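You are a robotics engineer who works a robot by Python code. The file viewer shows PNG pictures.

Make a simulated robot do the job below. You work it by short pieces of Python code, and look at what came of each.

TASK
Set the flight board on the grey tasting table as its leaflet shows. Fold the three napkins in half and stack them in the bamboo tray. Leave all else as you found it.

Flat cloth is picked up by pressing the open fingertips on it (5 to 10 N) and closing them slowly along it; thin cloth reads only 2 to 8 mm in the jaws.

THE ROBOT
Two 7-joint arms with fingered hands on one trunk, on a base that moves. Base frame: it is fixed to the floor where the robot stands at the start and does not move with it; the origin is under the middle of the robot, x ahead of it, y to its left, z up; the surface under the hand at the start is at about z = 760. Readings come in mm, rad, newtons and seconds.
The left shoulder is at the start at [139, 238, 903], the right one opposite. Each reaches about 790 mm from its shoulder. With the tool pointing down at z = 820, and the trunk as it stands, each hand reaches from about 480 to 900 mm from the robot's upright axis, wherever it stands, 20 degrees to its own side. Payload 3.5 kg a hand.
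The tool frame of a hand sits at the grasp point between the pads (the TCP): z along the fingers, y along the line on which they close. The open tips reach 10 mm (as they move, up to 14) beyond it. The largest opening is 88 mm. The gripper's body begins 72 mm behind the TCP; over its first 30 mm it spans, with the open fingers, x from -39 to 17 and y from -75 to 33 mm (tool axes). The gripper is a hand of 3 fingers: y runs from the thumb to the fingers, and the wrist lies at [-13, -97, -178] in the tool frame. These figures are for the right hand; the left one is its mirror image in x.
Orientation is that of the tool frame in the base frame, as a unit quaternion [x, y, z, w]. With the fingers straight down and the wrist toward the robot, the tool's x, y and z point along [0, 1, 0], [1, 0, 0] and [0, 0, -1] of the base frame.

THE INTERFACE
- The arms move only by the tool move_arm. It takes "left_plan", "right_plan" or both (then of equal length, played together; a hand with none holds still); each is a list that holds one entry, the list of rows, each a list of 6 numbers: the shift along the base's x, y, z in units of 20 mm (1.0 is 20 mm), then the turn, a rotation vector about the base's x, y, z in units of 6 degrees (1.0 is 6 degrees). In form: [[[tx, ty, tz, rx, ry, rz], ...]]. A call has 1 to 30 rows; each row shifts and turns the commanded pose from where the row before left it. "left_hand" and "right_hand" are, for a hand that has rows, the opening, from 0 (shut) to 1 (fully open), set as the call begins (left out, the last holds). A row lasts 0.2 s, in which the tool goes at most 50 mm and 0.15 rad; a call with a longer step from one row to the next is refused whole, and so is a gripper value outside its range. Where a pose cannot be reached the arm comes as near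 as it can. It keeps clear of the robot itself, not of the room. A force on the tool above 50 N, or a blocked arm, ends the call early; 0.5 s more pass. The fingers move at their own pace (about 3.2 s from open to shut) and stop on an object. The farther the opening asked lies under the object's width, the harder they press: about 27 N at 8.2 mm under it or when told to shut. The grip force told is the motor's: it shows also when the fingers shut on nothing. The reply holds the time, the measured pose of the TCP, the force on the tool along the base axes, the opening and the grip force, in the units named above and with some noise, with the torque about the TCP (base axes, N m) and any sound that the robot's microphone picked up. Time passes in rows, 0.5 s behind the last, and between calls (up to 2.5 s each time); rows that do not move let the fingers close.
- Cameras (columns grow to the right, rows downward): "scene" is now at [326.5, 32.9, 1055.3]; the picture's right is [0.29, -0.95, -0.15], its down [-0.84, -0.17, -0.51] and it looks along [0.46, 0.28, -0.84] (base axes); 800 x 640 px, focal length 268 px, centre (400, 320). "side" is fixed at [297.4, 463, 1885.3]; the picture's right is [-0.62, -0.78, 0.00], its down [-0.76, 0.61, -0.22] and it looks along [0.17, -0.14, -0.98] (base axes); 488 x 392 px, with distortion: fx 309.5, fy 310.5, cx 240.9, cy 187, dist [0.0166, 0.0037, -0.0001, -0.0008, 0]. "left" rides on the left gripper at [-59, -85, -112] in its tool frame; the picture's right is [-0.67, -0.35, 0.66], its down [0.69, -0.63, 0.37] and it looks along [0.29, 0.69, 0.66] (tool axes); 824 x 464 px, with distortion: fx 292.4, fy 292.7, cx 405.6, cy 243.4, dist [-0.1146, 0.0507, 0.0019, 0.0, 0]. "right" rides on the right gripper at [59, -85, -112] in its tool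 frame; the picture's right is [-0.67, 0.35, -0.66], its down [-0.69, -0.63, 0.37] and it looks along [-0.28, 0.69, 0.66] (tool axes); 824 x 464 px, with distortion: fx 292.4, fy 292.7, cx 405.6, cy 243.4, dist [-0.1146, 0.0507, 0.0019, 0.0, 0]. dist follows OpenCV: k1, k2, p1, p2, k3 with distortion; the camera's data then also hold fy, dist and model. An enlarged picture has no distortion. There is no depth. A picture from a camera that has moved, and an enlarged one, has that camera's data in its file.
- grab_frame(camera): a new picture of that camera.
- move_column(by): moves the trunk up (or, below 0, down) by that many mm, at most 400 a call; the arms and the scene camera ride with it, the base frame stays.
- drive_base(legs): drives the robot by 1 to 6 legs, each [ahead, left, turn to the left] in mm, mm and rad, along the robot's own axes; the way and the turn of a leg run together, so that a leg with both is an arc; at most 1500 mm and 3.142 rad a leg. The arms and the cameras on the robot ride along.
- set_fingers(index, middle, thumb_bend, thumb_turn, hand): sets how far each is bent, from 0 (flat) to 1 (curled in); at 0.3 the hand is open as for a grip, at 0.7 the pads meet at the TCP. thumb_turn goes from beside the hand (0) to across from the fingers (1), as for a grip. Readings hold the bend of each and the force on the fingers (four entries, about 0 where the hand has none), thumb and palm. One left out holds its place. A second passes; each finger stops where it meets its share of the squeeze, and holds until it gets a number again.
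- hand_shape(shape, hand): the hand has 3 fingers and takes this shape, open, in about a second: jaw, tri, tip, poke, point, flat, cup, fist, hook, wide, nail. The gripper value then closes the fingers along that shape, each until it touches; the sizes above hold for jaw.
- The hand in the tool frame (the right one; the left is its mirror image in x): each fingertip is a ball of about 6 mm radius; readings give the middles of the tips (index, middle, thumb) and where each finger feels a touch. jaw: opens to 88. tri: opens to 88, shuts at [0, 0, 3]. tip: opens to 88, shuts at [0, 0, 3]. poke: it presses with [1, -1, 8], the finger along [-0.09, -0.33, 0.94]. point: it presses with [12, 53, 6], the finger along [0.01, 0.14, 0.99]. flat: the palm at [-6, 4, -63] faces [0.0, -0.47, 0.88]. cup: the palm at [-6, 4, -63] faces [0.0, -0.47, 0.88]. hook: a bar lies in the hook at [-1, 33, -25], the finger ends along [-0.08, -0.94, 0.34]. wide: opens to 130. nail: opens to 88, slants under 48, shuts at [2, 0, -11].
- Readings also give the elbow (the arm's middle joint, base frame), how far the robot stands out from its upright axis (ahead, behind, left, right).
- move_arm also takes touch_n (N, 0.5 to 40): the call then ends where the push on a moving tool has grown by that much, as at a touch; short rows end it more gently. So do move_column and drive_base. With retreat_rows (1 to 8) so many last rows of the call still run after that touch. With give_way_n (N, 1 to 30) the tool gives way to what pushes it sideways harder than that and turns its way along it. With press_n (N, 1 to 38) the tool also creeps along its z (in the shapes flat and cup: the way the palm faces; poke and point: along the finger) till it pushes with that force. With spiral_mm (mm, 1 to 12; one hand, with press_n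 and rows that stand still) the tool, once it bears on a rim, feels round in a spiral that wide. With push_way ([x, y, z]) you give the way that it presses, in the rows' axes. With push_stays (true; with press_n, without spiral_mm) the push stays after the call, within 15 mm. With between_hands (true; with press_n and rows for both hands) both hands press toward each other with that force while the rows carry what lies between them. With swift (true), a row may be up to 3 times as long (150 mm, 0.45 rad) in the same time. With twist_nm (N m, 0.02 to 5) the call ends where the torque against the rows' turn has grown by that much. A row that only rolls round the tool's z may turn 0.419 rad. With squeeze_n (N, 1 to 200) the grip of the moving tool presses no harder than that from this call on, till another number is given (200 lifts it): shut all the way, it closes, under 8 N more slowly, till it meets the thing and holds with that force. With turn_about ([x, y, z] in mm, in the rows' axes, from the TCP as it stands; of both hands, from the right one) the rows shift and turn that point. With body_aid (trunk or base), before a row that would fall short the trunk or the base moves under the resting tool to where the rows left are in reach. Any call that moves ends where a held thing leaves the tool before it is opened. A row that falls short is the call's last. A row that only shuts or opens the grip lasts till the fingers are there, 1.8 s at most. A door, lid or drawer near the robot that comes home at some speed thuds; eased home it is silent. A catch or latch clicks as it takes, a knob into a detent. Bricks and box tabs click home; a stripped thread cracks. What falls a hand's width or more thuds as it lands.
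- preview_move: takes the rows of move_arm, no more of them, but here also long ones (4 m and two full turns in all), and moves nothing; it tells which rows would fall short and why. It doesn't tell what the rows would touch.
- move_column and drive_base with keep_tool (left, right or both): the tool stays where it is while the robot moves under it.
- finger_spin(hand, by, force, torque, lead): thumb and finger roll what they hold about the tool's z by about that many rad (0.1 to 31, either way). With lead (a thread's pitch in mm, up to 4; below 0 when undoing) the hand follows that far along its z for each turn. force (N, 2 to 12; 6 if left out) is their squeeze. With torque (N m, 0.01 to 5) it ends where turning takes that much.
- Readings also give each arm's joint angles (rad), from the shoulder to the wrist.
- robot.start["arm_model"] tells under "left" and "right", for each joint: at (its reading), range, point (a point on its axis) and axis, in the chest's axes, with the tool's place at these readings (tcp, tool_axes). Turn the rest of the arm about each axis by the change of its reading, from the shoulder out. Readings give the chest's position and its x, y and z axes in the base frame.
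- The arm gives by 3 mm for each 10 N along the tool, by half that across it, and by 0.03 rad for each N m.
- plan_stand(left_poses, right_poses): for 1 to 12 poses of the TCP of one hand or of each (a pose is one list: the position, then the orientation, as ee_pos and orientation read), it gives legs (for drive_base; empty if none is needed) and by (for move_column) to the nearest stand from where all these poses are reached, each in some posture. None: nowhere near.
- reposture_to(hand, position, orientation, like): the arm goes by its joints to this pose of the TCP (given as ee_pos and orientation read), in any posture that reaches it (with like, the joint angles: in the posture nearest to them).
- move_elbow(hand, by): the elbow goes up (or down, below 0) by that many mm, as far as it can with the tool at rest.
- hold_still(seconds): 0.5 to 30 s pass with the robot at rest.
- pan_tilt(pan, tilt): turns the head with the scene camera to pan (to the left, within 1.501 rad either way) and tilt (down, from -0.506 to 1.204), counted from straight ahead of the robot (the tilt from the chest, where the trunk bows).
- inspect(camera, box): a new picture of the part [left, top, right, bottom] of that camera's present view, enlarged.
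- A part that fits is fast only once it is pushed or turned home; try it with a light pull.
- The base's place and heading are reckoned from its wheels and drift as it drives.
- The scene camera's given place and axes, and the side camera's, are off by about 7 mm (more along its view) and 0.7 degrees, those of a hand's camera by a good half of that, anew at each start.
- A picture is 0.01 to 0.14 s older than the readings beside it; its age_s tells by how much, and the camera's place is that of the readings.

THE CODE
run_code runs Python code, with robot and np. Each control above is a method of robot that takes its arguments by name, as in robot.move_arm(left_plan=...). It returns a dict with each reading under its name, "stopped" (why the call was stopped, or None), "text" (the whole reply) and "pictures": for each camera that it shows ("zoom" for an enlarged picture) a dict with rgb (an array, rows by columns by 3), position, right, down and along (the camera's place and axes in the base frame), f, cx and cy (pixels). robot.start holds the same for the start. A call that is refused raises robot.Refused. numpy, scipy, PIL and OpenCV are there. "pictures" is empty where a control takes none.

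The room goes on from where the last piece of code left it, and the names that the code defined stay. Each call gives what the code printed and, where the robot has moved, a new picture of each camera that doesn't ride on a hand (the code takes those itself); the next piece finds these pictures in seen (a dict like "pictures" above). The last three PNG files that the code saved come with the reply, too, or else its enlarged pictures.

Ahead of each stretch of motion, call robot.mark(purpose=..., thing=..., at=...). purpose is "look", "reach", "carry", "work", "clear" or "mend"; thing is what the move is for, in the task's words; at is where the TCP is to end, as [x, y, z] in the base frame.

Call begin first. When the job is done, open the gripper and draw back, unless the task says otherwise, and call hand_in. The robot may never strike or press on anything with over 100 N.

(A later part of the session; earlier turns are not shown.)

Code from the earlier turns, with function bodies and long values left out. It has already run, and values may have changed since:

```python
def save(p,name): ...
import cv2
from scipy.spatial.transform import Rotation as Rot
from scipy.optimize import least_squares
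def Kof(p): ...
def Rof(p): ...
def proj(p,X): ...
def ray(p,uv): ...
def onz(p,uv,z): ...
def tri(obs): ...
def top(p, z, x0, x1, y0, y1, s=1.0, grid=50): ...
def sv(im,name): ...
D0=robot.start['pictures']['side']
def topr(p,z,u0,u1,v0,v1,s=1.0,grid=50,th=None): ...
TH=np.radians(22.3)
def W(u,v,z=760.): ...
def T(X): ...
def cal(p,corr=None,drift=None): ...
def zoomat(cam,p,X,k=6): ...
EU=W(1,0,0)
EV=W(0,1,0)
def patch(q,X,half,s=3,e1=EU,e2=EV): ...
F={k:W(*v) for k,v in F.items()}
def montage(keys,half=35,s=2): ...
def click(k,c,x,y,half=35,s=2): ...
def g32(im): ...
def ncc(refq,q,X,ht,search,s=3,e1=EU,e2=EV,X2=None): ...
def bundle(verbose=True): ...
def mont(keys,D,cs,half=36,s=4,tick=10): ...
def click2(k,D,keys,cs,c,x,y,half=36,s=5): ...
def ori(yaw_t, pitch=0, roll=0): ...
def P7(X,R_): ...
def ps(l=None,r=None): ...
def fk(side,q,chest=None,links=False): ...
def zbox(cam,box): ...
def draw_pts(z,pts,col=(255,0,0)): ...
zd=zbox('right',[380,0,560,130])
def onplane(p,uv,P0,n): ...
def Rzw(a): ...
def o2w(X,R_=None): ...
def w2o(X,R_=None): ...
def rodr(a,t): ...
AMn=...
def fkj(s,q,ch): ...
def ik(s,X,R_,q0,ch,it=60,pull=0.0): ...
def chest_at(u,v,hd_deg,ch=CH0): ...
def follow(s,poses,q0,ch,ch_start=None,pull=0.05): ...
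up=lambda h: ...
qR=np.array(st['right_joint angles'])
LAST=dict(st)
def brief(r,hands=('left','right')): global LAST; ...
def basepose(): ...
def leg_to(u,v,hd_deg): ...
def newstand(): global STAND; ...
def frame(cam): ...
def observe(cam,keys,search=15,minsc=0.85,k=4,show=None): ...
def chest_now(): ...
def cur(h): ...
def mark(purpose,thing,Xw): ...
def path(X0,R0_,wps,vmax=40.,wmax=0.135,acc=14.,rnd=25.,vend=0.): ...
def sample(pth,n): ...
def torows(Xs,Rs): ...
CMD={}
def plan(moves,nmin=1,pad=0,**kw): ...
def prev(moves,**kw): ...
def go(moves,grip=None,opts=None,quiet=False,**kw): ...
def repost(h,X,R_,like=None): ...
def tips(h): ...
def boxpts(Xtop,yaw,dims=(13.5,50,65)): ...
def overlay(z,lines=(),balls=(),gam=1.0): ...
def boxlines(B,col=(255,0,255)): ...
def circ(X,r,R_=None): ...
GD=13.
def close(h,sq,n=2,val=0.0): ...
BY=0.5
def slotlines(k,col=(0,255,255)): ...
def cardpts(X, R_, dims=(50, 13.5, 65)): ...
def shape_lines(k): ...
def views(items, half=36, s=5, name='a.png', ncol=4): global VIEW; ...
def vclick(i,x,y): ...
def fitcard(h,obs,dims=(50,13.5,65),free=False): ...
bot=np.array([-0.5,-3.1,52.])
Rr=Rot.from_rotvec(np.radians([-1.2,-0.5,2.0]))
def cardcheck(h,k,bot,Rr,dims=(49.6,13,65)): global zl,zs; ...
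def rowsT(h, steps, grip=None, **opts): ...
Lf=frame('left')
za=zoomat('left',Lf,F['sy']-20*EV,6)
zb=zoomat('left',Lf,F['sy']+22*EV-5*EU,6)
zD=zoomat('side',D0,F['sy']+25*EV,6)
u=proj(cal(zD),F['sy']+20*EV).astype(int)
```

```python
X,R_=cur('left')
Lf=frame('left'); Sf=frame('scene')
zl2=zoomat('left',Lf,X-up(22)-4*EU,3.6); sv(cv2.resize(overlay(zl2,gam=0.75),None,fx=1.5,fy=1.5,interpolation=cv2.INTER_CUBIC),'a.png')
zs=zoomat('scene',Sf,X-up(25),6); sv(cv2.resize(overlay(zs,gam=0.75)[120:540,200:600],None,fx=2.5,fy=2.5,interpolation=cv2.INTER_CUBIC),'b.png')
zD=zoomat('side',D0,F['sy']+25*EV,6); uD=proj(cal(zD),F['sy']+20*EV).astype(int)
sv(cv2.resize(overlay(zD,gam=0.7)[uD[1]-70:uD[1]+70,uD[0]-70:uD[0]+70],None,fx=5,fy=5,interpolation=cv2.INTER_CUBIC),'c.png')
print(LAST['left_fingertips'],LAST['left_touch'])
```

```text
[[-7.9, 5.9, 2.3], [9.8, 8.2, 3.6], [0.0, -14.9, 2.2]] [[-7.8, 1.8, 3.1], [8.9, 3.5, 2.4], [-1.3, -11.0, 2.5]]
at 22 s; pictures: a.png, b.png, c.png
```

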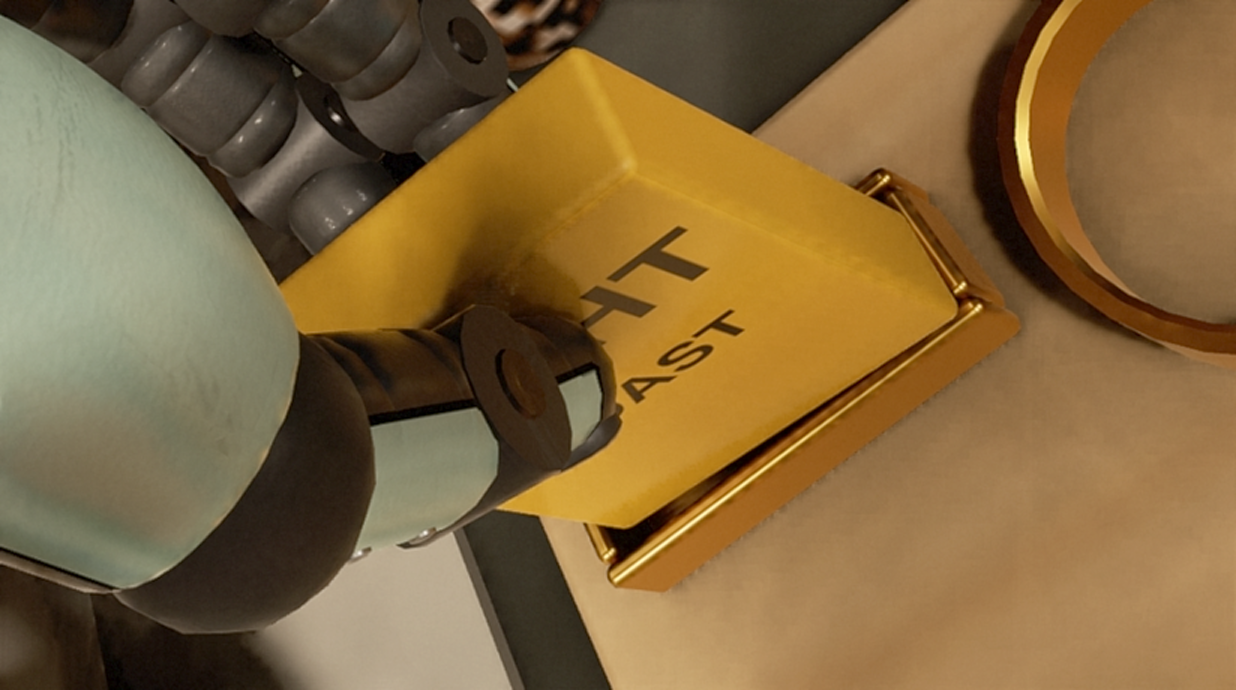

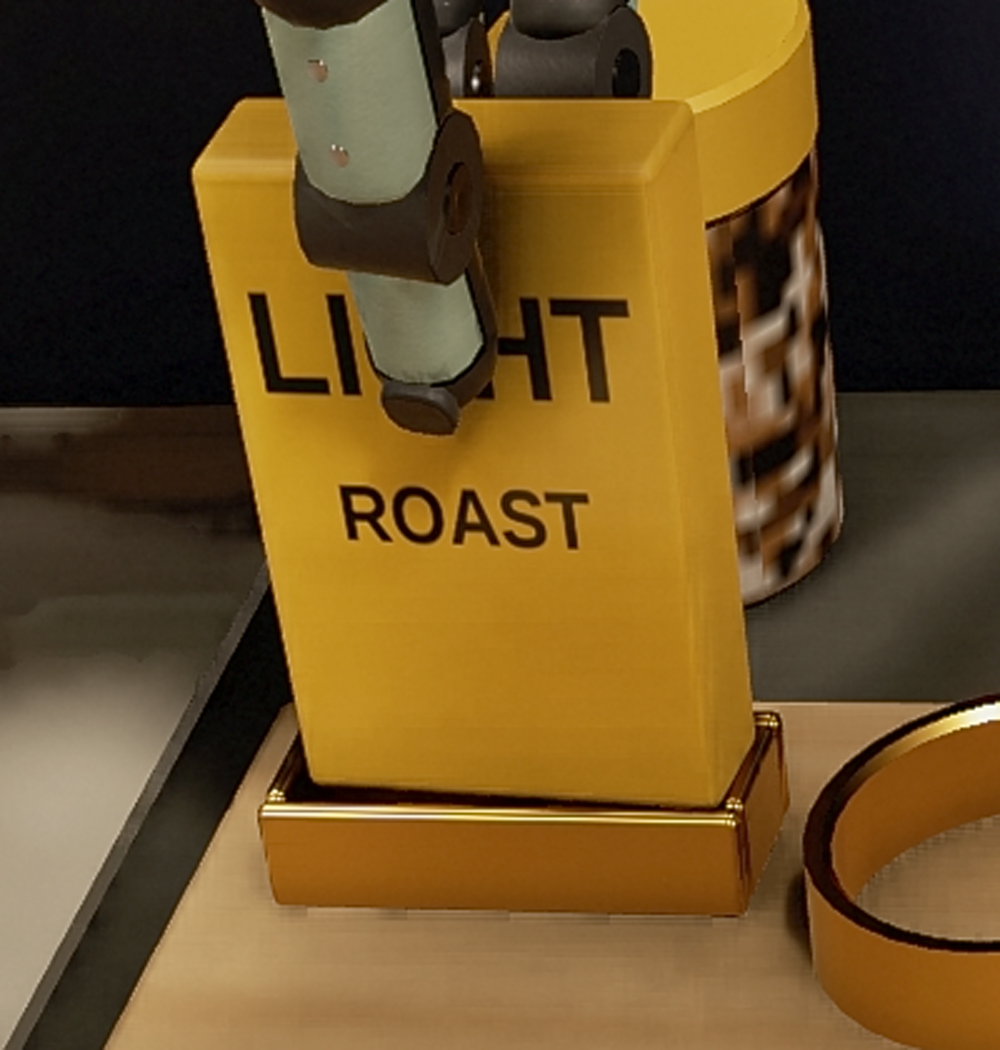

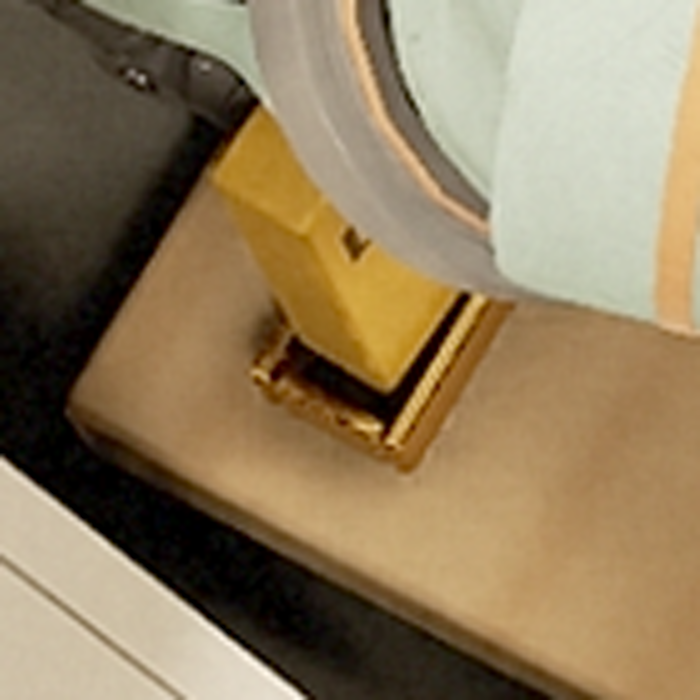

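```python
def fitcard2(h,obs,dims=(50,13.5,65),rho=1.2,free=True):
    X,R_=cur(h); dims=np.array(dims,float)
    def res(x):
        d=x[6:9]; Rc=R_*Rot.from_rotvec(x[3:6]/100); Xt=X+R_.apply(x[:3])
        Bc=cardpts(Xt+Rc.apply([0,0,rho]),Rc,d-2*rho); cen=Bc.mean(0); out=[]
        for z,lst in obs:
            q=cal(z)
            for (i,j),uvs in lst:
                for r_ in ray(q,uvs):
                    n=np.cross(r_,Bc[j]-Bc[i]); n/=np.linalg.norm(n)
                    if n@(Bc[i]-cen)<0: n=-n
                    out.append(((q['position']-Bc[i])@n-rho)/(0.15 if z['cam']==h else 0.25))
        return np.r_[out,(x[6:9]-dims)/(1.0 if free else 0.05)]
    s=least_squares(res,np.r_[0,-3,-GD,0,0,0,dims]); x=s.x; Rr=Rot.from_rotvec(x[3:6]/100); bot=x[:3]+Rr.apply([0,0,x[8]])
    M=(Rzw(-TH)*R_*Rr).as_matrix()
    print('top',x[:3],'rot deg',np.degrees(x[3:6]/100),'bottom',bot,'dims',np.round(x[6:9],2).tolist(),'rms',np.sqrt((s.fun**2).mean()).round(2))
    print(' world bottom',T(X+R_.apply(bot)),'yaw %.1f'%np.degrees(np.arctan2(M[1,1],M[0,1])),'down axis',np.round(M[:,2],3).tolist())
    return bot,Rr
A_=lambda *p:(np.array(p,float)+0.5)/1.5-0.5
B_=lambda *p:(np.array(p,float)+0.5)/2.5-0.5+[200,120]
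ob=[(zl2,[((0,3),A_((280,287),(565,52))),((3,7),A_((590,52),(895,209))),((7,6),A_((906,219),(954,298))),((6,5),A_((950,320),(636,524))),((5,1),A_((620,528),(500,511)))]),
    (zs,[((0,3),B_((250,97),(675,100))),((0,1),B_((234,105),(196,162))),((1,5),B_((195,190),(308,768))),((5,6),B_((320,783),(712,806))),((6,7),B_((726,797),(751,749))),((3,7),B_((697,130),(752,715)))])]
bot,Rr=fitcard2('left',ob)
cs={}
for n,a,b in [('fr',(882,180),(773,721)),('nr',(975,310),(735,818)),('nl',(618,575),(268,812))]:
    P,e=tri([(cal(zl2),A_(a)[0]),(cal(zs),B_(b)[0])]); cs[n]=T(P); print(n,T(P),e)
print('centre',(cs['fr']+cs['nl'])/2,'F',T(F['sy']),'len',np.linalg.norm(cs['nr']-cs['nl']),'wid',np.linalg.norm(cs['fr']-cs['nr']))
```

```text
top [ -1.   -5.7 -13.6] rot deg [-1.3 -0.1  5.8] bottom [-1.3 -4.2 51.1] dims [50.03, 13.71, 64.69] rms 0.59
 world bottom [765.6  90.7 793.3] yaw -3.2 down axis [0.007, 0.001, -1.0]
fr [776.2  65.5 792.3] [[0.1, -0.2], [-0.1, 0.0]]
nr [757.3  65.  792.7] [[1.0, -1.1], [-0.9, 0.0]]
nl [757.2 120.2 792.1] [[-1.2, 0.8], [0.8, 0.3]]
centre [766.7  92.8 792.2] F [766.7  93.  792.5] len 55.19666235770672 wid 18.83983511275679
at 22 s; pictures: none, as the robot has not moved
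```

```python
Rt=ori(BY)*Rr.inv(); Xs=F['sy']-0.1*EV-Rt.apply(bot)
X,R_=cur('left')
r=go({'left':[(X+up(1.5),R_),(Xs+up(2.0),Rt)]},vmax=10,acc=4,rnd=1,nmin=3)
cardcheck('left','sy',bot,Rr,(50,13.8,64.8))
```

```text
t 23.2 stopped: None {}
  left [771.3  93.5 844.9] yaw 6.4 z [-0.03, 0.007, -1.0] F [ 0.2 -0.2 -0.5] w 8.7 gf 14.3 ff [9.8, 3.6, 0.0, 0.0, 13.5, 0.0] q [2.0, 1.03, -1.03, 1.35, 1.68, -1.77, 1.39]
  >> ["left joints allow a turn about the tool's z of: [1.396, -1.396]"]
bottom-slot [-1.  -0.8  1.4]
at 23 s; pictures: scene, side, a.png, b.png
```

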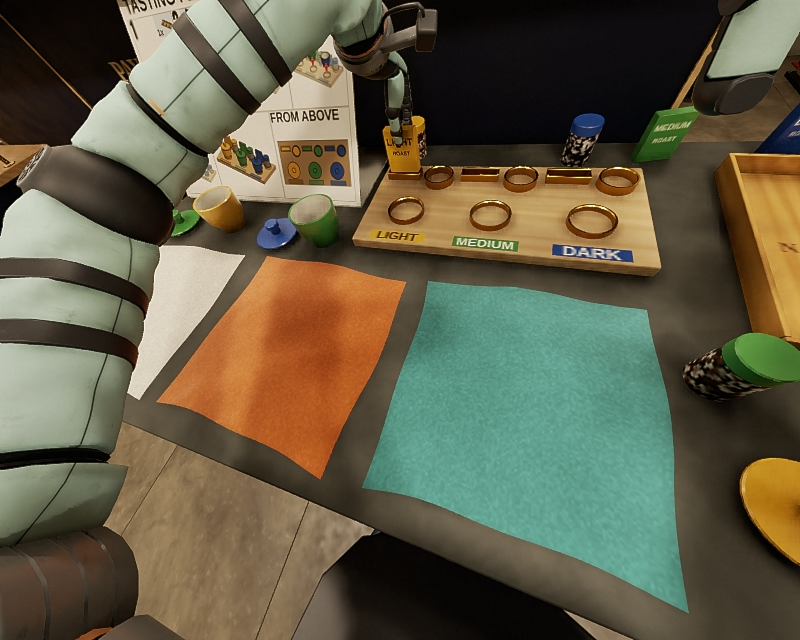

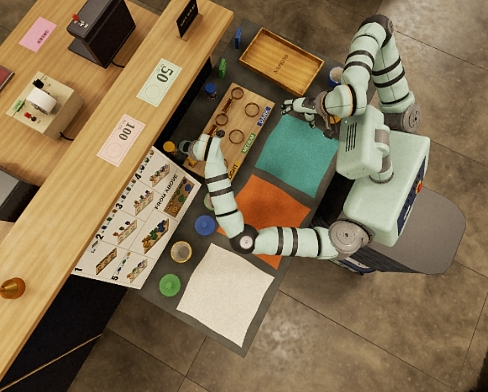

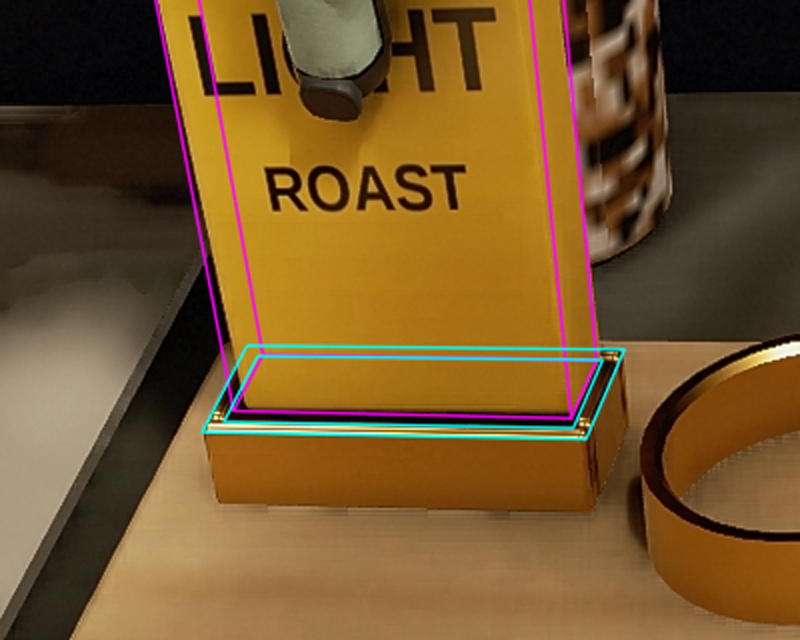

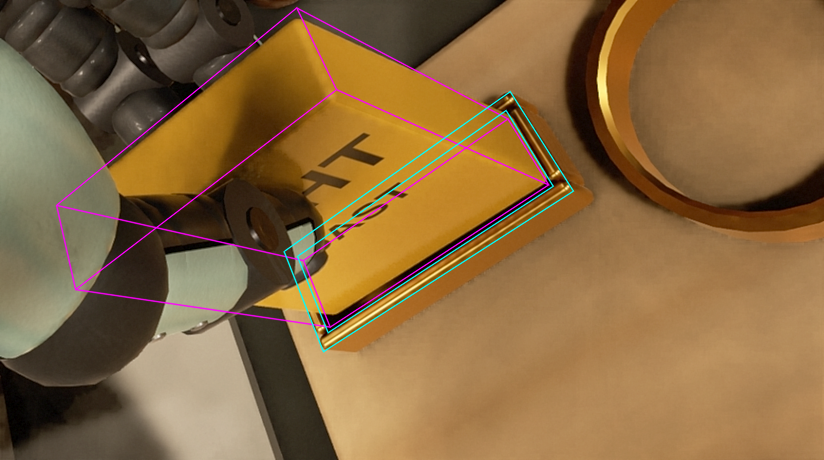

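```python
from scipy.ndimage import map_coordinates, gaussian_filter, gaussian_filter1d
FACES=[(0,1,2,3),(4,5,6,7),(0,1,5,4),(1,2,6,5),(2,3,7,6),(3,0,4,7)]
def sil_edges(Bc,pos):
    cen=Bc.mean(0); cnt={}
    for f in FACES:
        c=Bc[list(f)].mean(0)
        if (c-cen)@(pos-c)>0:
            for a in range(4):
                e=tuple(sorted((f[a],f[(a+1)%4]))); cnt[e]=cnt.get(e,0)+1
    return [e for e,n in cnt.items() if n==1]
def prof_edge(z,u,n,rng,inside=None):
    if 'sm' not in z: z['sm']=gaussian_filter(np.sqrt(z['rgb'].astype(float)/255),(0.8,0.8,0))
    t=np.arange(-rng-3,rng+3.01,0.5); P=u+t[:,None]*n; h_,w_=z['sm'].shape[:2]
    if P.min()<1 or P[:,0].max()>w_-2 or P[:,1].max()>h_-2: return None
    c=np.stack([map_coordinates(z['sm'][...,k],[P[:,1],P[:,0]],order=1) for k in range(3)],1)
    g=np.linalg.norm(np.gradient(c,axis=0),axis=1)*2; g[:6]=0; g[-6:]=0
    if inside is not None:
        ok=inside(np.roll(c,6,axis=0)**2); g=g*ok
    i=g.argmax()
    if g[i]<0.012 or i in(0,len(g)-1): return None
    den=g[i-1]-2*g[i]+g[i+1]; d=0.5*(g[i-1]-g[i+1])/den if (den<0 and g[i-1]>0 and g[i+1]>0) else 0
    return u+(t[i]+0.5*d)*n
COL={'y':lambda c:(c[:,0]>0.3)&(c[:,2]<0.42*c[:,0])&(c[:,1]>0.6*c[:,0]),
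     'g':lambda c:(c[:,1]>1.15*c[:,0])&(c[:,1]>1.4*c[:,2])&(c[:,1]>0.12),
     'b':lambda c:(c[:,2]>1.3*c[:,0])&(c[:,2]>1.1*c[:,1])&(c[:,2]>0.14)}
def autocard(h,col,bot,Rr,dims=(50,13.8,64.8),rngs=(3,1.5,0.8),rho=1.2,name=('a.png','b.png'),slot=None,kl=3.2):
    X,R_=cur(h); dims=np.array(dims,float)
    pics=[zoomat(h,frame(h),X-up(22)-4*EU,kl),zoomat('scene',frame('scene'),X-up(25),6)]
    x=np.r_[bot,Rr.as_rotvec()*100]
    def boxes(x):
        Rc=R_*Rot.from_rotvec(x[3:6]/100); Xb=X+R_.apply(x[:3])
        return cardpts(Xb-Rc.apply([0,0,dims[2]-rho]),Rc,dims-2*rho),cardpts(Xb-Rc.apply([0,0,dims[2]]),Rc,dims)
    for rg in rngs:
        Bi,Bo=boxes(x); data=[]
        for z in pics:
            q=cal(z)
            for (i,j) in sil_edges(Bi,q['position']):
                L=np.linalg.norm(Bi[j]-Bi[i])
                for t in np.linspace(1/L,1-1/L,max(int(L/2),4)):
                    P=Bi[i]+(Bi[j]-Bi[i])*t; n=np.cross(P-q['position'],Bi[j]-Bi[i]); n/=np.linalg.norm(n)
                    if n@(P-Bi.mean(0))<0: n=-n
                    u=proj(q,P+rho*n); a=proj(q,Bi[j])-proj(q,Bi[i]); nn=np.array([a[1],-a[0]]); nn/=np.linalg.norm(nn)
                    dn=(proj(q,P+(rho+1)*n)-u)@nn
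                    e=prof_edge(z,u,nn*np.sign(dn),rg*abs(dn),COL[col])
                    if e is not None: data.append((z,q['position'],ray(q,e)[0],i,j,e))
        Pp=np.array([d[1] for d in data]);Rr_=np.array([d[2] for d in data]);I=np.array([d[3] for d in data]);J=np.array([d[4] for d in data]); sg=np.array([0.15 if d[0]['cam']==h else 0.22 for d in data])
        def res(x):
            Bi,_=boxes(x); n=np.cross(Rr_,Bi[J]-Bi[I]); n/=np.linalg.norm(n,axis=1,keepdims=True); n*=np.sign(((Bi[I]-Bi.mean(0))*n).sum(1))[:,None]
            return (((Pp-Bi[I])*n).sum(1)-rho)/sg
        s=least_squares(res,x,loss='cauchy',f_scale=1.5); x=s.x
    Rr=Rot.from_rotvec(x[3:]/100); bot=x[:3]; M=(Rzw(-TH)*R_*Rr).as_matrix(); _,Bo=boxes(x)
    print('bottom(tool)',bot,'rot',np.degrees(x[3:]/100),'inl',(abs(s.fun)<2).sum(),'/',len(data),' yaw %.1f'%np.degrees(np.arctan2(M[1,1],M[0,1])),'down',np.round(M[:,2],3).tolist(), 'bottom-slot',np.round(T(X+R_.apply(bot)-F[slot]),2).tolist() if slot else T(X+R_.apply(bot)))
    for z,nm in zip(pics,name):
        im=overlay(z,(slotlines(slot) if slot else []),(),0.75)
        for d,f in zip(data,s.fun):
            if d[0] is z: cv2.circle(im,(int(d[5][0]*16),int(d[5][1]*16)),24,(255,0,255) if abs(f)<2 else (255,0,0),-1,cv2.LINE_AA,4)
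        if z['cam']=='scene':
            u=proj(cal(z),X-up(30)).astype(int); x0=np.clip(u[0]-225,0,350); y0=np.clip(u[1]-225,0,190); im=cv2.resize(im[y0:y0+450,x0:x0+450],None,fx=1.6,fy=1.6,interpolation=cv2.INTER_CUBIC)
        sv(im,nm)
    return bot,Rr
bot,Rr=autocard('left','y',bot,Rr,slot='sy'); print(LAST['left_fingertips'])
```

```text
bottom(tool) [-2.4 -3.4 51.6] rot [-1.9 -1.6  7.4] inl 194 / 200  yaw -1.0 down [0.004, -0.02, -1.0] bottom-slot [-0.1, -1.8, 0.85]
[[-7.8, 4.3, 2.5], [9.8, 8.2, 3.6], [-0.9, -15.2, 3.2]]
at 23 s; pictures: a.png, b.png
```

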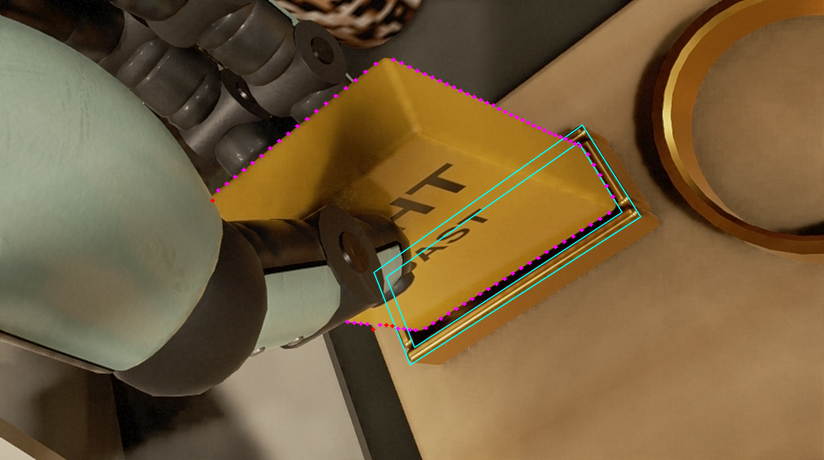

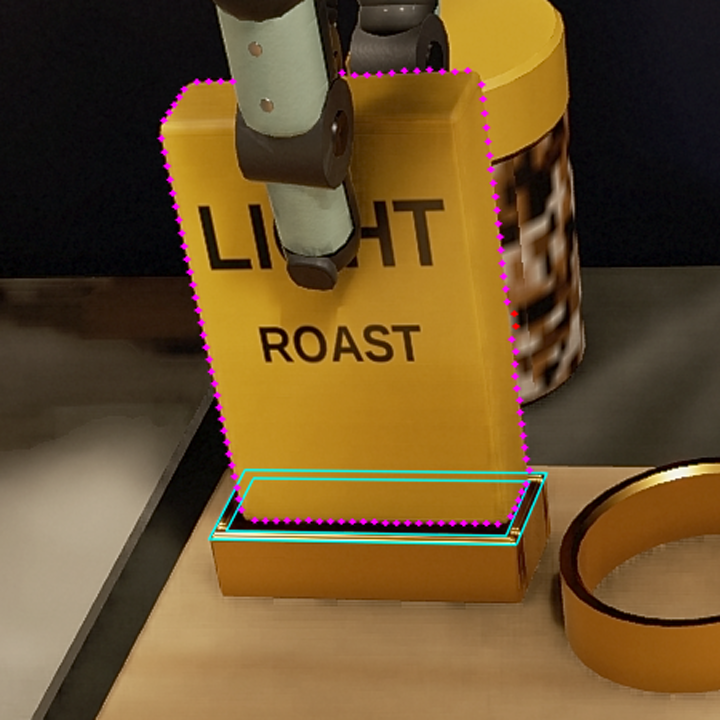

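```python
def align(h,k,bot,Rr,dz,Rgoal=None,off=(0,0),**kw):
    Rt=(Rgoal or ori(BY))*Rr.inv(); Xs=F[k]+off[0]*EU+off[1]*EV-Rt.apply(bot); CMD[h]=None
    return go({h:[(Xs+up(dz),Rt)]},**dict(dict(vmax=10,acc=4,nmin=2),**kw))
r=align('left','sy',bot,Rr,1.0)
bot,Rr=autocard('left','y',bot,Rr,slot='sy'); print(LAST['left_fingertips'])
```

```text
t 23.9 stopped: None {}
  left [772.1  94.5 845.1] yaw 7.6 z [-0.027, 0.022, -0.999] F [-0.2 -0.3 -0.2] w 8.5 gf 13.3 ff [10.1, 3.3, 0.0, 0.0, 13.5, 0.1] q [2.0, 1.02, -1.04, 1.35, 1.68, -1.79, 1.42]
  >> ["left joints allow a turn about the tool's z of: [1.396, -1.396]"]
bottom(tool) [-2.8 -3.1 51.7] rot [-2.2 -1.8  6.5] inl 188 / 193  yaw 1.1 down [0.013, -0.007, -1.0] bottom-slot [1.25, -0.48, 0.9]
[[-7.8, 4.3, 2.5], [9.8, 8.2, 3.6], [-0.9, -15.2, 3.2]]
at 24 s; pictures: scene, side, a.png, b.png
```

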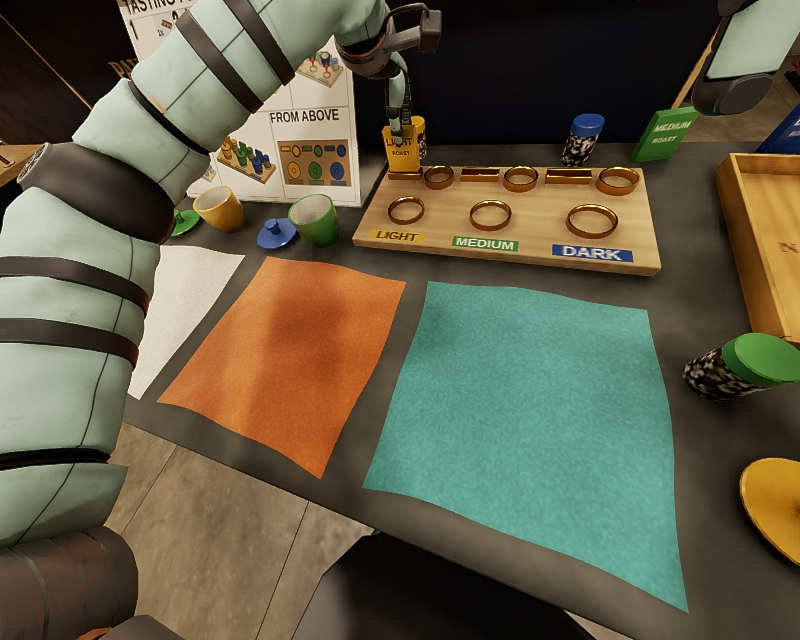

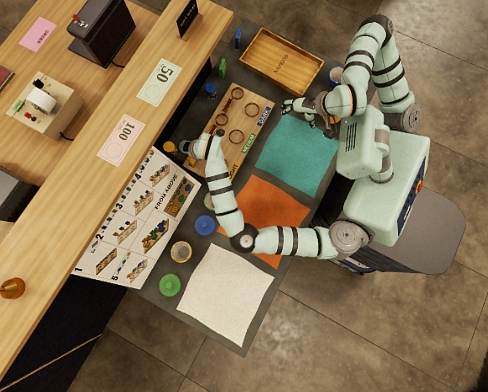

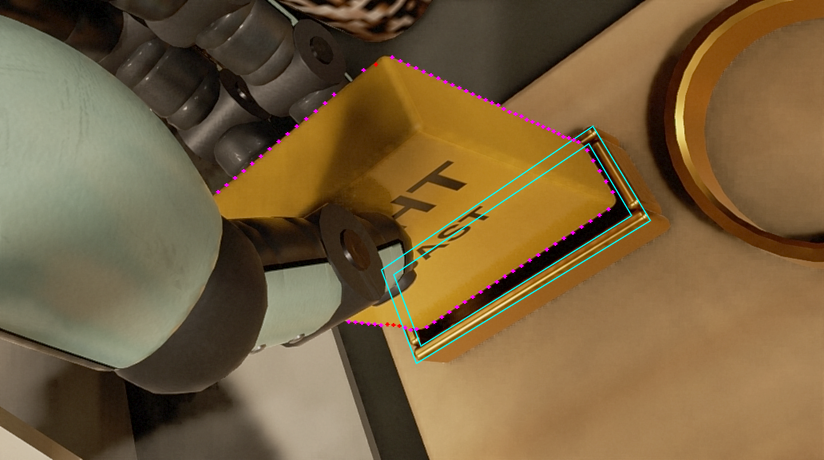

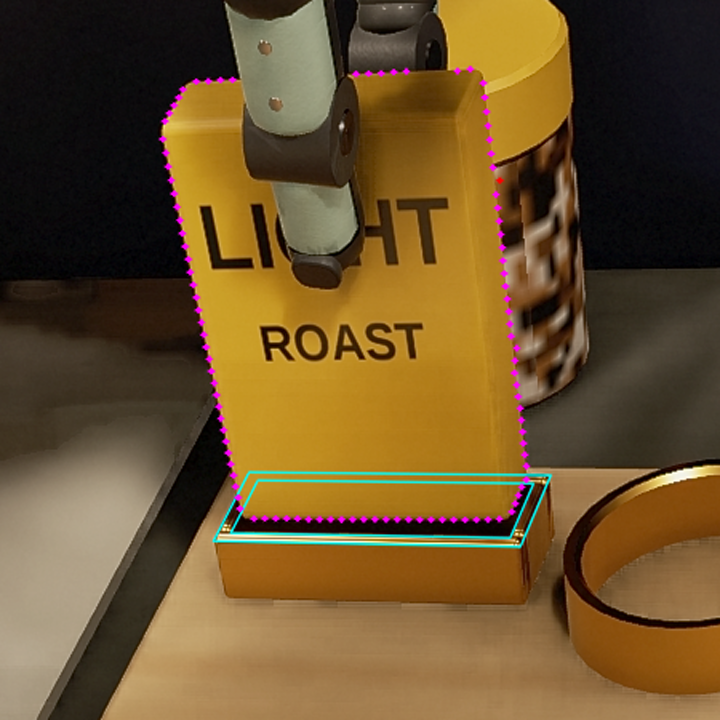

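```python
r=rowsT('left',[(-1.2,0.4,0),(0,0,0)]+[(0,0,-1.5)]*10,touch_n=5)
bot2,Rr2=autocard('left','y',bot,Rr,slot='sy'); print(LAST['left_fingertips'])
```

```text
t 27.0 stopped: stopped in row 12 (left hand): the force on the tool changed by as much as was asked; the commanded pose now lies on the row's line, as far along as the tool got {}
  left [770.7  95.4 833.4] yaw 7.6 z [-0.027, 0.022, -0.999] F [0.4 0.8 1.3] w 8.7 gf 14.2 ff [11.0, 3.4, 0.0, 0.0, 14.0, 0.0] q [1.98, 1.03, -1.04, 1.37, 1.66, -1.77, 1.42]
  >> ["stopped in row 12 (left hand): the force on the tool changed by as much as was asked; the commanded pose now lies on the row's line, as far along as the tool got"]
bottom(tool) [-2.8 -2.1 51.5] rot [-3.4 -1.2  5.5] inl 136 / 157  yaw 2.1 down [0.034, 0.006, -0.999] bottom-slot [0.89, 0.5, -10.65]
[[-7.8, 4.3, 2.5], [9.8, 8.2, 3.6], [-1.8, -14.6, 1.4]]
at 27 s; pictures: scene, side, a.png, b.png
```

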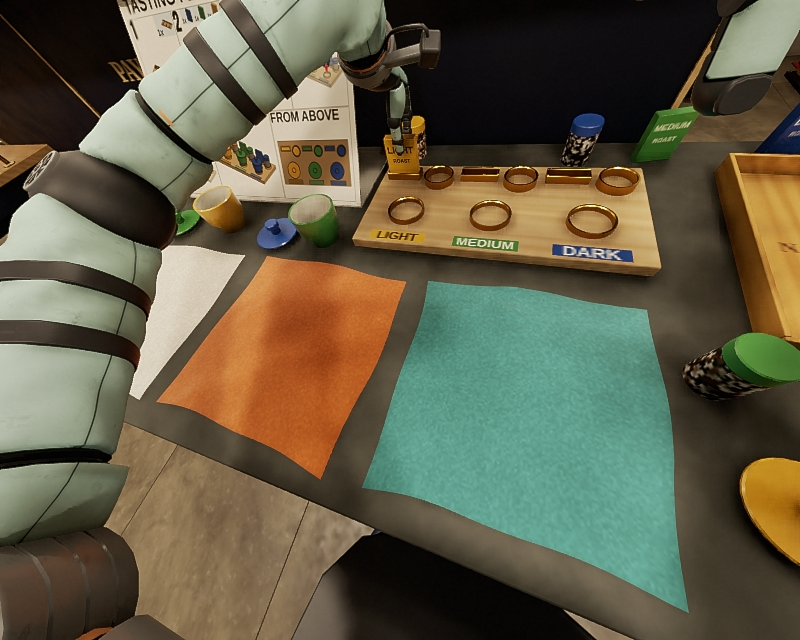

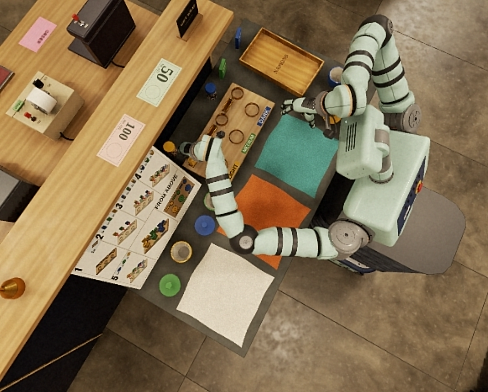

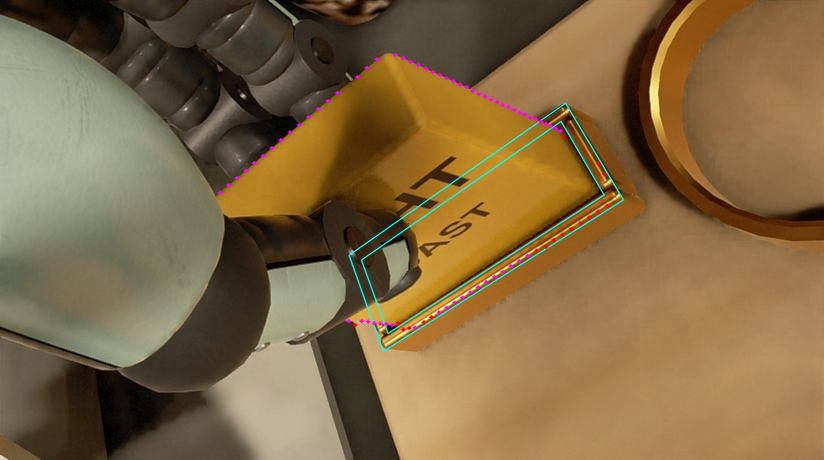

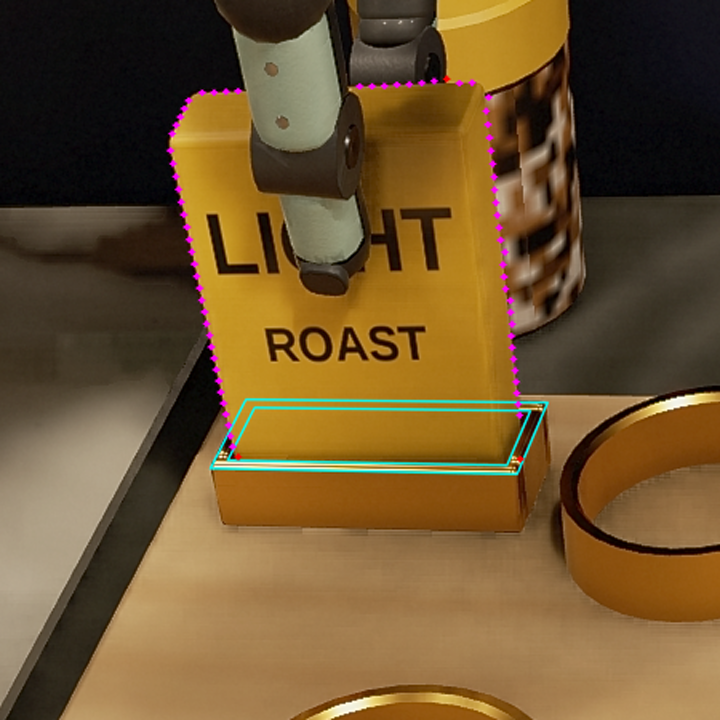

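```python
def handsph(h,opening):
    m=1 if h=='right' else -1; o=opening/2+6; S=[]
    for x0,x1 in((5,10),(-9,-14)):
        a=np.array([x0,o,3.]); b=np.array([x1,max(o*0.45+28,30),-28.]); c=np.array([x1,27,-62.])
        for t in(0,.5): S.append((a+(b-a)*t,7+3*t))
        for t in(0,.5,1): S.append((b+(c-b)*t,10))
    a=np.array([0,-o,2.]); b=np.array([0,-o*0.4-25,-28.]); c=np.array([0,-32,-60.])
    for t in(0,.5): S.append((a+(b-a)*t,7+3*t))
    for t in(0,.5,1): S.append((b+(c-b)*t,10+6*t))
    S+=[((-9,8,-78),26),((-11,-20,-92),29),((-11,-45,-95),29),((-13,-48,-112),38),((-13,-65,-134),40),((-13,-97,-178),50),((59,-85,-112),24),((30,-75,-118),12)]
    return np.array([np.array(p)*[m,1,1] for p,_ in S]),np.array([r for _,r in S],float)
def sdbox(P,c,hs,Rm=None):
    d=P-c
    if Rm is not None: d=d@Rm
    q=abs(d)-hs; return np.linalg.norm(np.maximum(q,0),axis=1)+np.minimum(q.max(1),0)
def sdcyl(P,top,r,hh):
    q=np.c_[np.linalg.norm(P[:,:2]-top[:2],axis=1)-r,abs(P[:,2]-(top[2]-hh/2))-hh/2]; return np.linalg.norm(np.maximum(q,0),axis=1)+np.minimum(q.max(1),0)
al=np.arctan2(249,197)
OB={'counter':lambda P:sdbox(P,np.array([1100,700,1063]),np.array([281,1008,12])),
'wall':lambda P:sdbox(P,np.array([1200,700,520]),np.array([283,990,530])),
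'leaflet':lambda P:sdbox(P,np.array([802,369,891]),np.array([160,214,3]),Rot.from_euler('y',-al).as_matrix()),
'table':lambda P:sdbox(P,np.array([599,25,720]),np.array([312,570,41])),
'board':lambda P:sdbox(P,np.array([705,-60,771]),np.array([96,192,11]))}
POS={k:(T(F[k]),y) for k,y in [('kg',14.2),('kb',16.7)]}
POS['ky']=(T(F['sy'])+up(54.5),0.5)
for k in ['jy','jb','jg','uy','ug','ub','ly','lg','lb']: POS[k]=(T(F[k]),0)
def obsd(P,skip=()):
    out={k:f(P) for k,f in OB.items() if k not in skip}
    for k,(c,y) in POS.items():
        if k in skip: continue
        if k[0]=='k': out[k]=sdbox(P,c-up(32.5),np.array([7,25,32.5]),Rzw(np.radians(y)).as_matrix())
        elif k[0]=='j': out[k]=sdcyl(P,c,20,60)
        elif k[0]=='u': out[k]=sdcyl(P,c,35,58)
        else: out[k]=np.minimum(sdcyl(P,c,11,31),sdcyl(P,c-up(19),36,12))
    if 'tray' not in skip:
        Rm=Rzw(np.radians(-4.2)).as_matrix(); c=np.array([674,-424,775.])
        out['tray']=np.maximum(sdbox(P,c,np.array([146,87,15]),Rm),-sdbox(P,c+up(21),np.array([141,82,30]),Rm))
    if 'holders' not in skip:
        out['holders']=np.min([sdcyl(P,T(F[k]),28 if k[0]!='r' else 24,12) for k in['ry','rg','rb','cy','cg','cb']]+[sdbox(P,T(F[k])-up(5),np.array([10.5,28.5,5])) for k in['sy','sg','sb']],0)
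    return out
def check(h,wps,opening,skip=(),held=None,start=None,q0=None,ch=None,thr=25,n=None,**kw):
    X0,R0_=start or (CMD.get(h) or cur(h)); pth=path(X0,R0_,wps,**kw); Xs,Rs=sample(pth,n or int(pth[0][-1]*2)+2)
    q=np.array(LAST[h+'_joint angles'] if q0 is None else q0); ch=ch or chest_now(); best={}; em=0; mm=(9,0)
    for i in range(len(Xs)):
        S,rad=handsph(h,opening(i/(len(Xs)-1)) if callable(opening) else opening); P=Xs[i]+Rs[i].apply(S)
        q,e,J=ik(h,Xs[i],Rs[i],q,ch,it=25,pull=0.02); em=max(em,e)
        mg=np.minimum(q-AMn[h]['rg'][:,0],AMn[h]['rg'][:,1]-q); mm=min(mm,(round(mg.min(),2),mg.argmin()+1))
        arm=np.array([J[3]+(J[5]-J[3])*t for t in np.linspace(0,0.9,7)]+[J[1]+(J[3]-J[1])*t for t in(.3,.6,.8)]); P=np.vstack([P,arm]); rad=np.r_[rad,[55]+[46]*6+[52]*3]
        nh=len(P)
        if held is not None: P=np.vstack([P,Xs[i]+Rs[i].apply(held[0])]); rad=np.r_[rad,held[1]]
        for k,d in obsd(T(P),skip).items():
            d=d-rad
            for nm,sl in(('',slice(0,nh)),('held>',slice(nh,None))):
                if len(d[sl]):
                    j=d[sl].argmin()
                    if d[sl][j]<best.get(nm+k,(1e9,))[0]: best[nm+k]=(round(float(d[sl][j]),1),int(j),round(i/(len(Xs)-1),2))
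    print(f' ik err {em:.1f} margin j{mm[1]} {mm[0]} q',np.round(q,2).tolist(),'elbow',T(J[3]),{k:v for k,v in best.items() if v[0]<thr})
    return (Xs[-1],Rs[-1]),q
def moved(pose,ch_from,ch_to):
    Rm=ch_to[1]@ch_from[1].T; return ch_to[0]+Rm@(pose[0]-ch_from[0]),Rot.from_matrix(Rm)*pose[1]
for hd,v0 in[(35,-110),(42,-100)]:
    chQ=chest_at(22,v0,hd); print('Q',hd,v0,'shoulder',T(fkj('right',qR,chQ)[2][1]))
    s0=moved(cur('right'),chest_now(),chQ)
    s,q=check('right',[(W(780,-380,900),ori(20)),(F['kb']+up(22),ori(16.7)),(F['kb']-up(GD),ori(16.7))],40,skip=['kb'],start=s0,ch=chQ)
    s,q=check('right',[(F['kb']+up(35),ori(16.7)),(F['sb']+up(65),ori(0.5))],14,skip=['kb'],start=s,q0=q,ch=chQ)
    s,q=check('right',[(F['kg']+up(22)-15*EU,ori(14.2,8)),(F['kg']-up(GD),ori(14.2))],40,skip=['kg'],start=s,q0=q,ch=chQ)
    s,q=check('right',[(F['kg']+up(25)-40*EU,ori(14.2)),(F['sg']+up(65),ori(0.5))],14,skip=['kg'],start=s,q0=q,ch=chQ)
    s,q=check('right',[(F['jy']+up(25)-15*EU,ori(25,10)),(F['jy']-up(12),ori(25))],56,skip=['jy','ky'],start=s,q0=q,ch=chQ)
    s,q=check('right',[(F['ry']+up(55),ori(10))],40,skip=['jy','ky'],start=s,q0=q,ch=chQ)
    s,q=check('right',[(F['jg']+up(40),ori(80)),(F['jg']-up(12),ori(80))],56,skip=['jg'],start=s,q0=q,ch=chQ)
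```

```text
Q 35 -110 shoulder [ 296.5 -196.4  917.5]
 ik err 0.0 margin j1 0.2 q [2.09, 1.99, -1.8, 0.87, 2.49, -1.17, -0.14] elbow [ 496.9 -415.2  978.3] {}
 ik err 0.0 margin j5 0.37 q [1.95, 1.95, -1.22, 1.89, 1.84, -1.65, 1.56] elbow [ 504.4 -403.4  991. ] {}
 ik err 0.0 margin j2 0.44 q [1.83, 2.0, -1.41, 1.4, 2.01, -1.1, 0.55] elbow [ 494.4 -414.4  986.7] {'wall': (6.3, 7, 1.0)}
 ik err 0.0 margin j2 0.46 q [1.99, 1.56, -1.15, 1.77, 1.83, -1.91, 1.87] elbow [ 572.  -311.1  976.6] {'wall': (12.0, 7, 0.0)}
 ik err 0.0 margin j4 0.74 q [1.92, 1.05, -1.05, 1.0, 1.59, -1.47, 1.0] elbow [ 602.1 -171.1  928.4] {'counter': (23.4, 20, 1.0), 'wall': (-3.5, 7, 1.0)}
 ik err 0.0 margin j4 0.8 q [1.97, 1.41, -1.11, 1.72, 1.78, -1.87, 1.78] elbow [ 588.4 -270.5  965.6] {'counter': (23.4, 20, 0.0), 'wall': (-0.3, 7, 0.0)}
 ik err 107.4 margin j2 0.04 q [2.4, 2.53, -1.45, 2.44, 2.61, -1.67, 0.19] elbow [ 365.2 -490.   933.5] {'ky': (22.9, 0, 0.0)}
Q 42 -100 shoulder [ 304.9 -152.3  917.5]
 ik err 0.0 margin j2 0.05 q [2.45, 2.11, -2.05, 0.66, 2.46, -1.32, -0.24] elbow [ 510.9 -369.4  962.7] {}
 ik err 0.0 margin j2 0.25 q [1.94, 2.21, -1.29, 1.93, 1.86, -1.54, 1.43] elbow [ 478.9 -384.5  997.7] {}
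 ik err 0.0 margin j2 0.24 q [2.0, 2.19, -1.63, 1.37, 2.07, -1.09, 0.41] elbow [ 485.3 -384.7  984.8] {'wall': (6.3, 7, 1.0)}
 ik err 0.0 margin j2 0.26 q [1.86, 1.84, -1.09, 1.87, 1.86, -1.83, 1.81] elbow [ 556.8 -307.   984.6] {'wall': (12.0, 7, 0.0)}
 ik err 0.0 margin j4 0.65 q [1.81, 1.34, -1.04, 1.2, 1.65, -1.45, 1.04] elbow [ 610.  -178.7  933.9] {'counter': (23.4, 20, 1.0), 'wall': (-3.5, 7, 1.0)}
 ik err 0.0 margin j4 0.68 q [1.86, 1.69, -1.06, 1.84, 1.81, -1.8, 1.74] elbow [ 579.8 -269.8  973.6] {'counter': (23.4, 20, 0.0), 'wall': (-0.3, 7, 0.0)}
 ik err 175.1 margin j2 0.04 q [2.37, 2.52, -1.44, 2.46, 2.54, -1.65, 0.29] elbow [ 408.5 -435.   938.3] {'ky': (22.9, 0, 0.0)}
at 27 s; pictures: none, as the robot has not moved
```

```python
def vplane(p,uvs):
    r_=ray(cal(p),uvs); n=np.cross(r_[0],r_[1]); n/=np.linalg.norm(n); return n,n@cal(p)['position']
z_a=zbox('scene',[620,0,780,128]); save(z_a,'a.png')
z_b=zoomat('left',frame('left'),W(900,60,770),1.3); sv(overlay(z_b,[(np.array([W(u,-300,761),W(u,150,761)]),(0,255,255)) for u in(910,920,930)],gam=0.5),'b.png')
z_c=zbox('side',[195,50,235,82]); sv(cv2.resize(overlay(z_c,[(np.array([W(910,-400,761),W(910,150,761)]),(0,255,255))],gam=0.6),None,fx=1.6,fy=1.6),'c.png')
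```

```text
at 27 s; pictures: a.png, b.png, c.png
```

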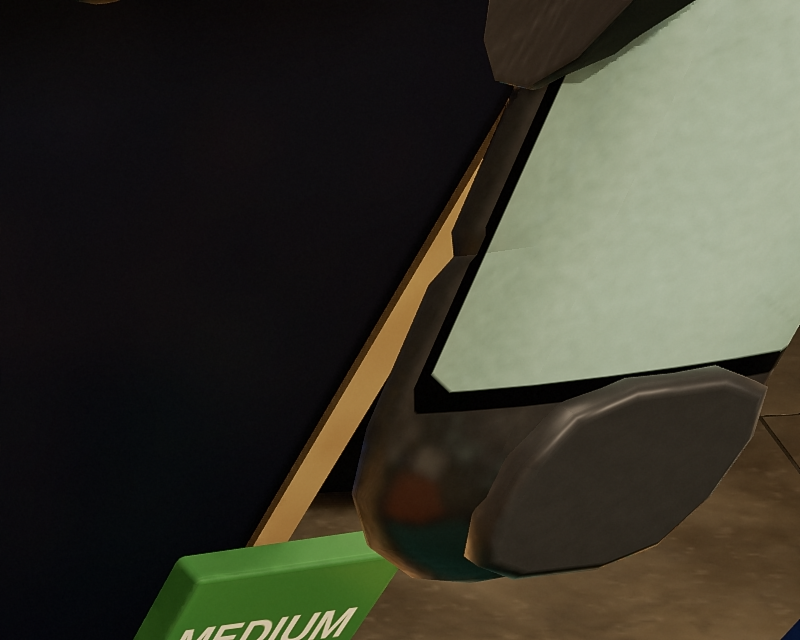

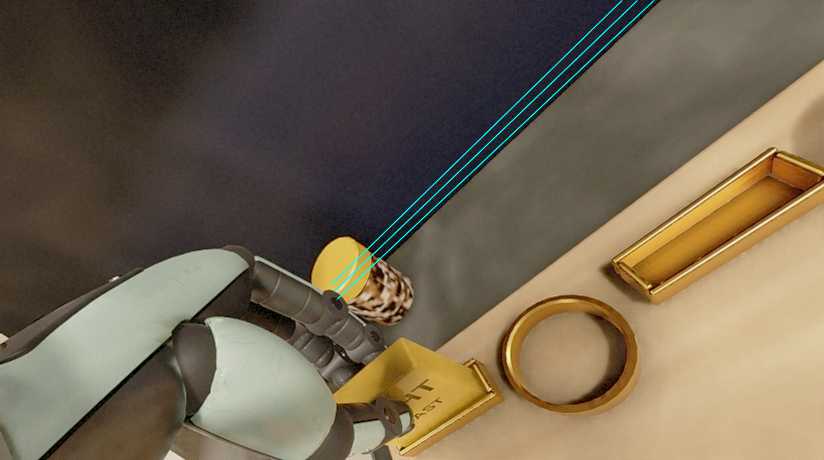

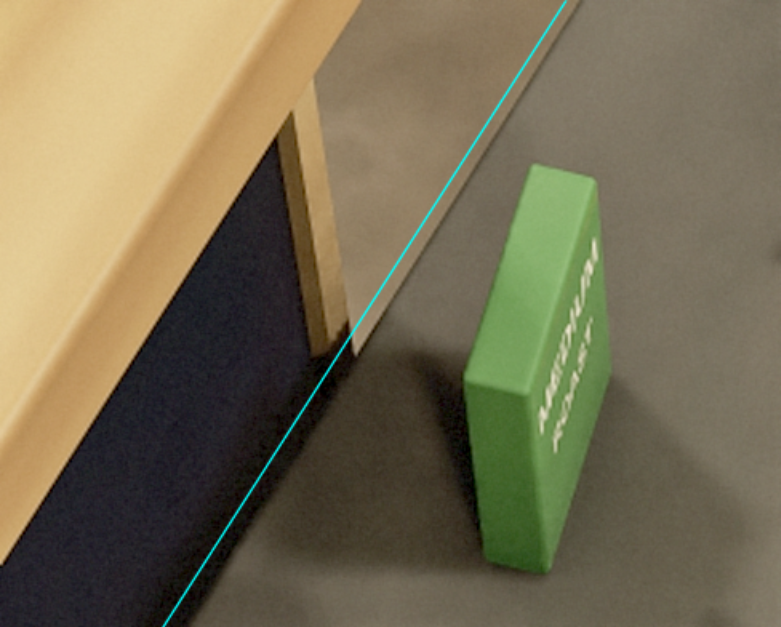

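```python
pl=[vplane(z_a,[(246,545),(500,108)]),vplane(z_c,np.array([(277,138),(310,355)])/1.6),vplane(zd,[(415,110),(120,424)])]
for z in(800,900):
    A=np.array([p[0][:2] for p in pl]); b=np.array([p[1]-p[0][2]*z for p in pl]); s=np.linalg.lstsq(A,b,rcond=None); print(T(np.r_[s[0],z]),A@s[0]-b)
```

```text
[ 925.9 -289.6  800. ] [0.3 0.  0.3]
[ 924.7 -289.2  900. ] [0.9 0.  0.9]
at 27 s; pictures: none, as the robot has not moved
```

```python
OB['wall']=lambda P:np.minimum(sdbox(P,np.array([1200,700,520]),np.array([275,1000,530])),sdbox(P,np.array([925,-296,520]),np.array([6,7,530])))
def release(h,opening,wps,wait=3,**kw):
    CMD[h]=None; rows,sm=plan({h:wps},**kw); rr=[[0.]*6]*wait+rows[h]
    for i in range(0,len(rr),30):
        r=robot.move_arm(**{h+'_plan':[rr[i:i+30]],h+'_hand':float(opening/88)})
        if r['stopped']: break
    CMD[h]=None if r['stopped'] else (np.array(wps[-1][0],float),wps[-1][1]); brief(r,(h,)); return r
X,R_=cur('left')
wp=[(X+up(55),R_),(W(540,185,930),ori(0))]
check('left',wp,36,skip=['ky']); prev({'left':wp})
mark('clear','LIGHT roast card',wp[-1][0])
r=release('left',38,wp,wait=4)
if not r['stopped']:
    mark('reach','DARK roast card',F['kb']-up(GD))
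    r=robot.drive_base(legs=[leg_to(20,-112,33)]); newstand(); CMD.clear(); brief(r); print(T(basepose()[0]),np.degrees(basepose()[1]-TH))
    r=robot.pan_tilt(pan=-0.72,tilt=0.548); LAST=r
```

```text
ik err 0.0 margin j4 0.35 q [2.06, 1.84, -0.89, 2.17, 2.24, -1.83, 1.46] elbow [ 268.3  399.5 1000.1] {}
11 rows: every row is in reach
t 31.7 stopped: None {}
  left [539.2 185.5 929.6] yaw 0.1 z [-0.007, 0.003, -1.0] F [ 0.2  0.2 -0.4] w 37.9 gf 0.2 ff [0.1, 0.0, 0.0, 0.0, 0.0, 0.0] q [2.01, 1.83, -0.84, 2.16, 2.25, -1.85, 1.48]
t 34.0 stopped: None {}
  left [300.8 419.3 929.4] yaw 32.4 z [-0.005, -0.003, -1.0] F [0.8 1.3 0.2] w 37.9 gf 0.1 ff [0.1, 0.1, 0.1, 0.1, 0.1, 0.0] q [2.01, 1.83, -0.84, 2.16, 2.25, -1.85, 1.48]
  right [ 427.4  136.6 1015.2] yaw 32.6 z [-0.001, -0.002, -1.0] F [0.8 1.1 1. ] w 87.6 gf 0.2 ff [0.0, 0.1, 0.0, 0.1, 0.1, 0.1] q [2.73, 0.92, -1.19, 1.86, 2.55, -2.29, 2.38]
[  21.2 -108.1    0. ] 32.902397937309225
at 36 s; pictures: scene, side
```

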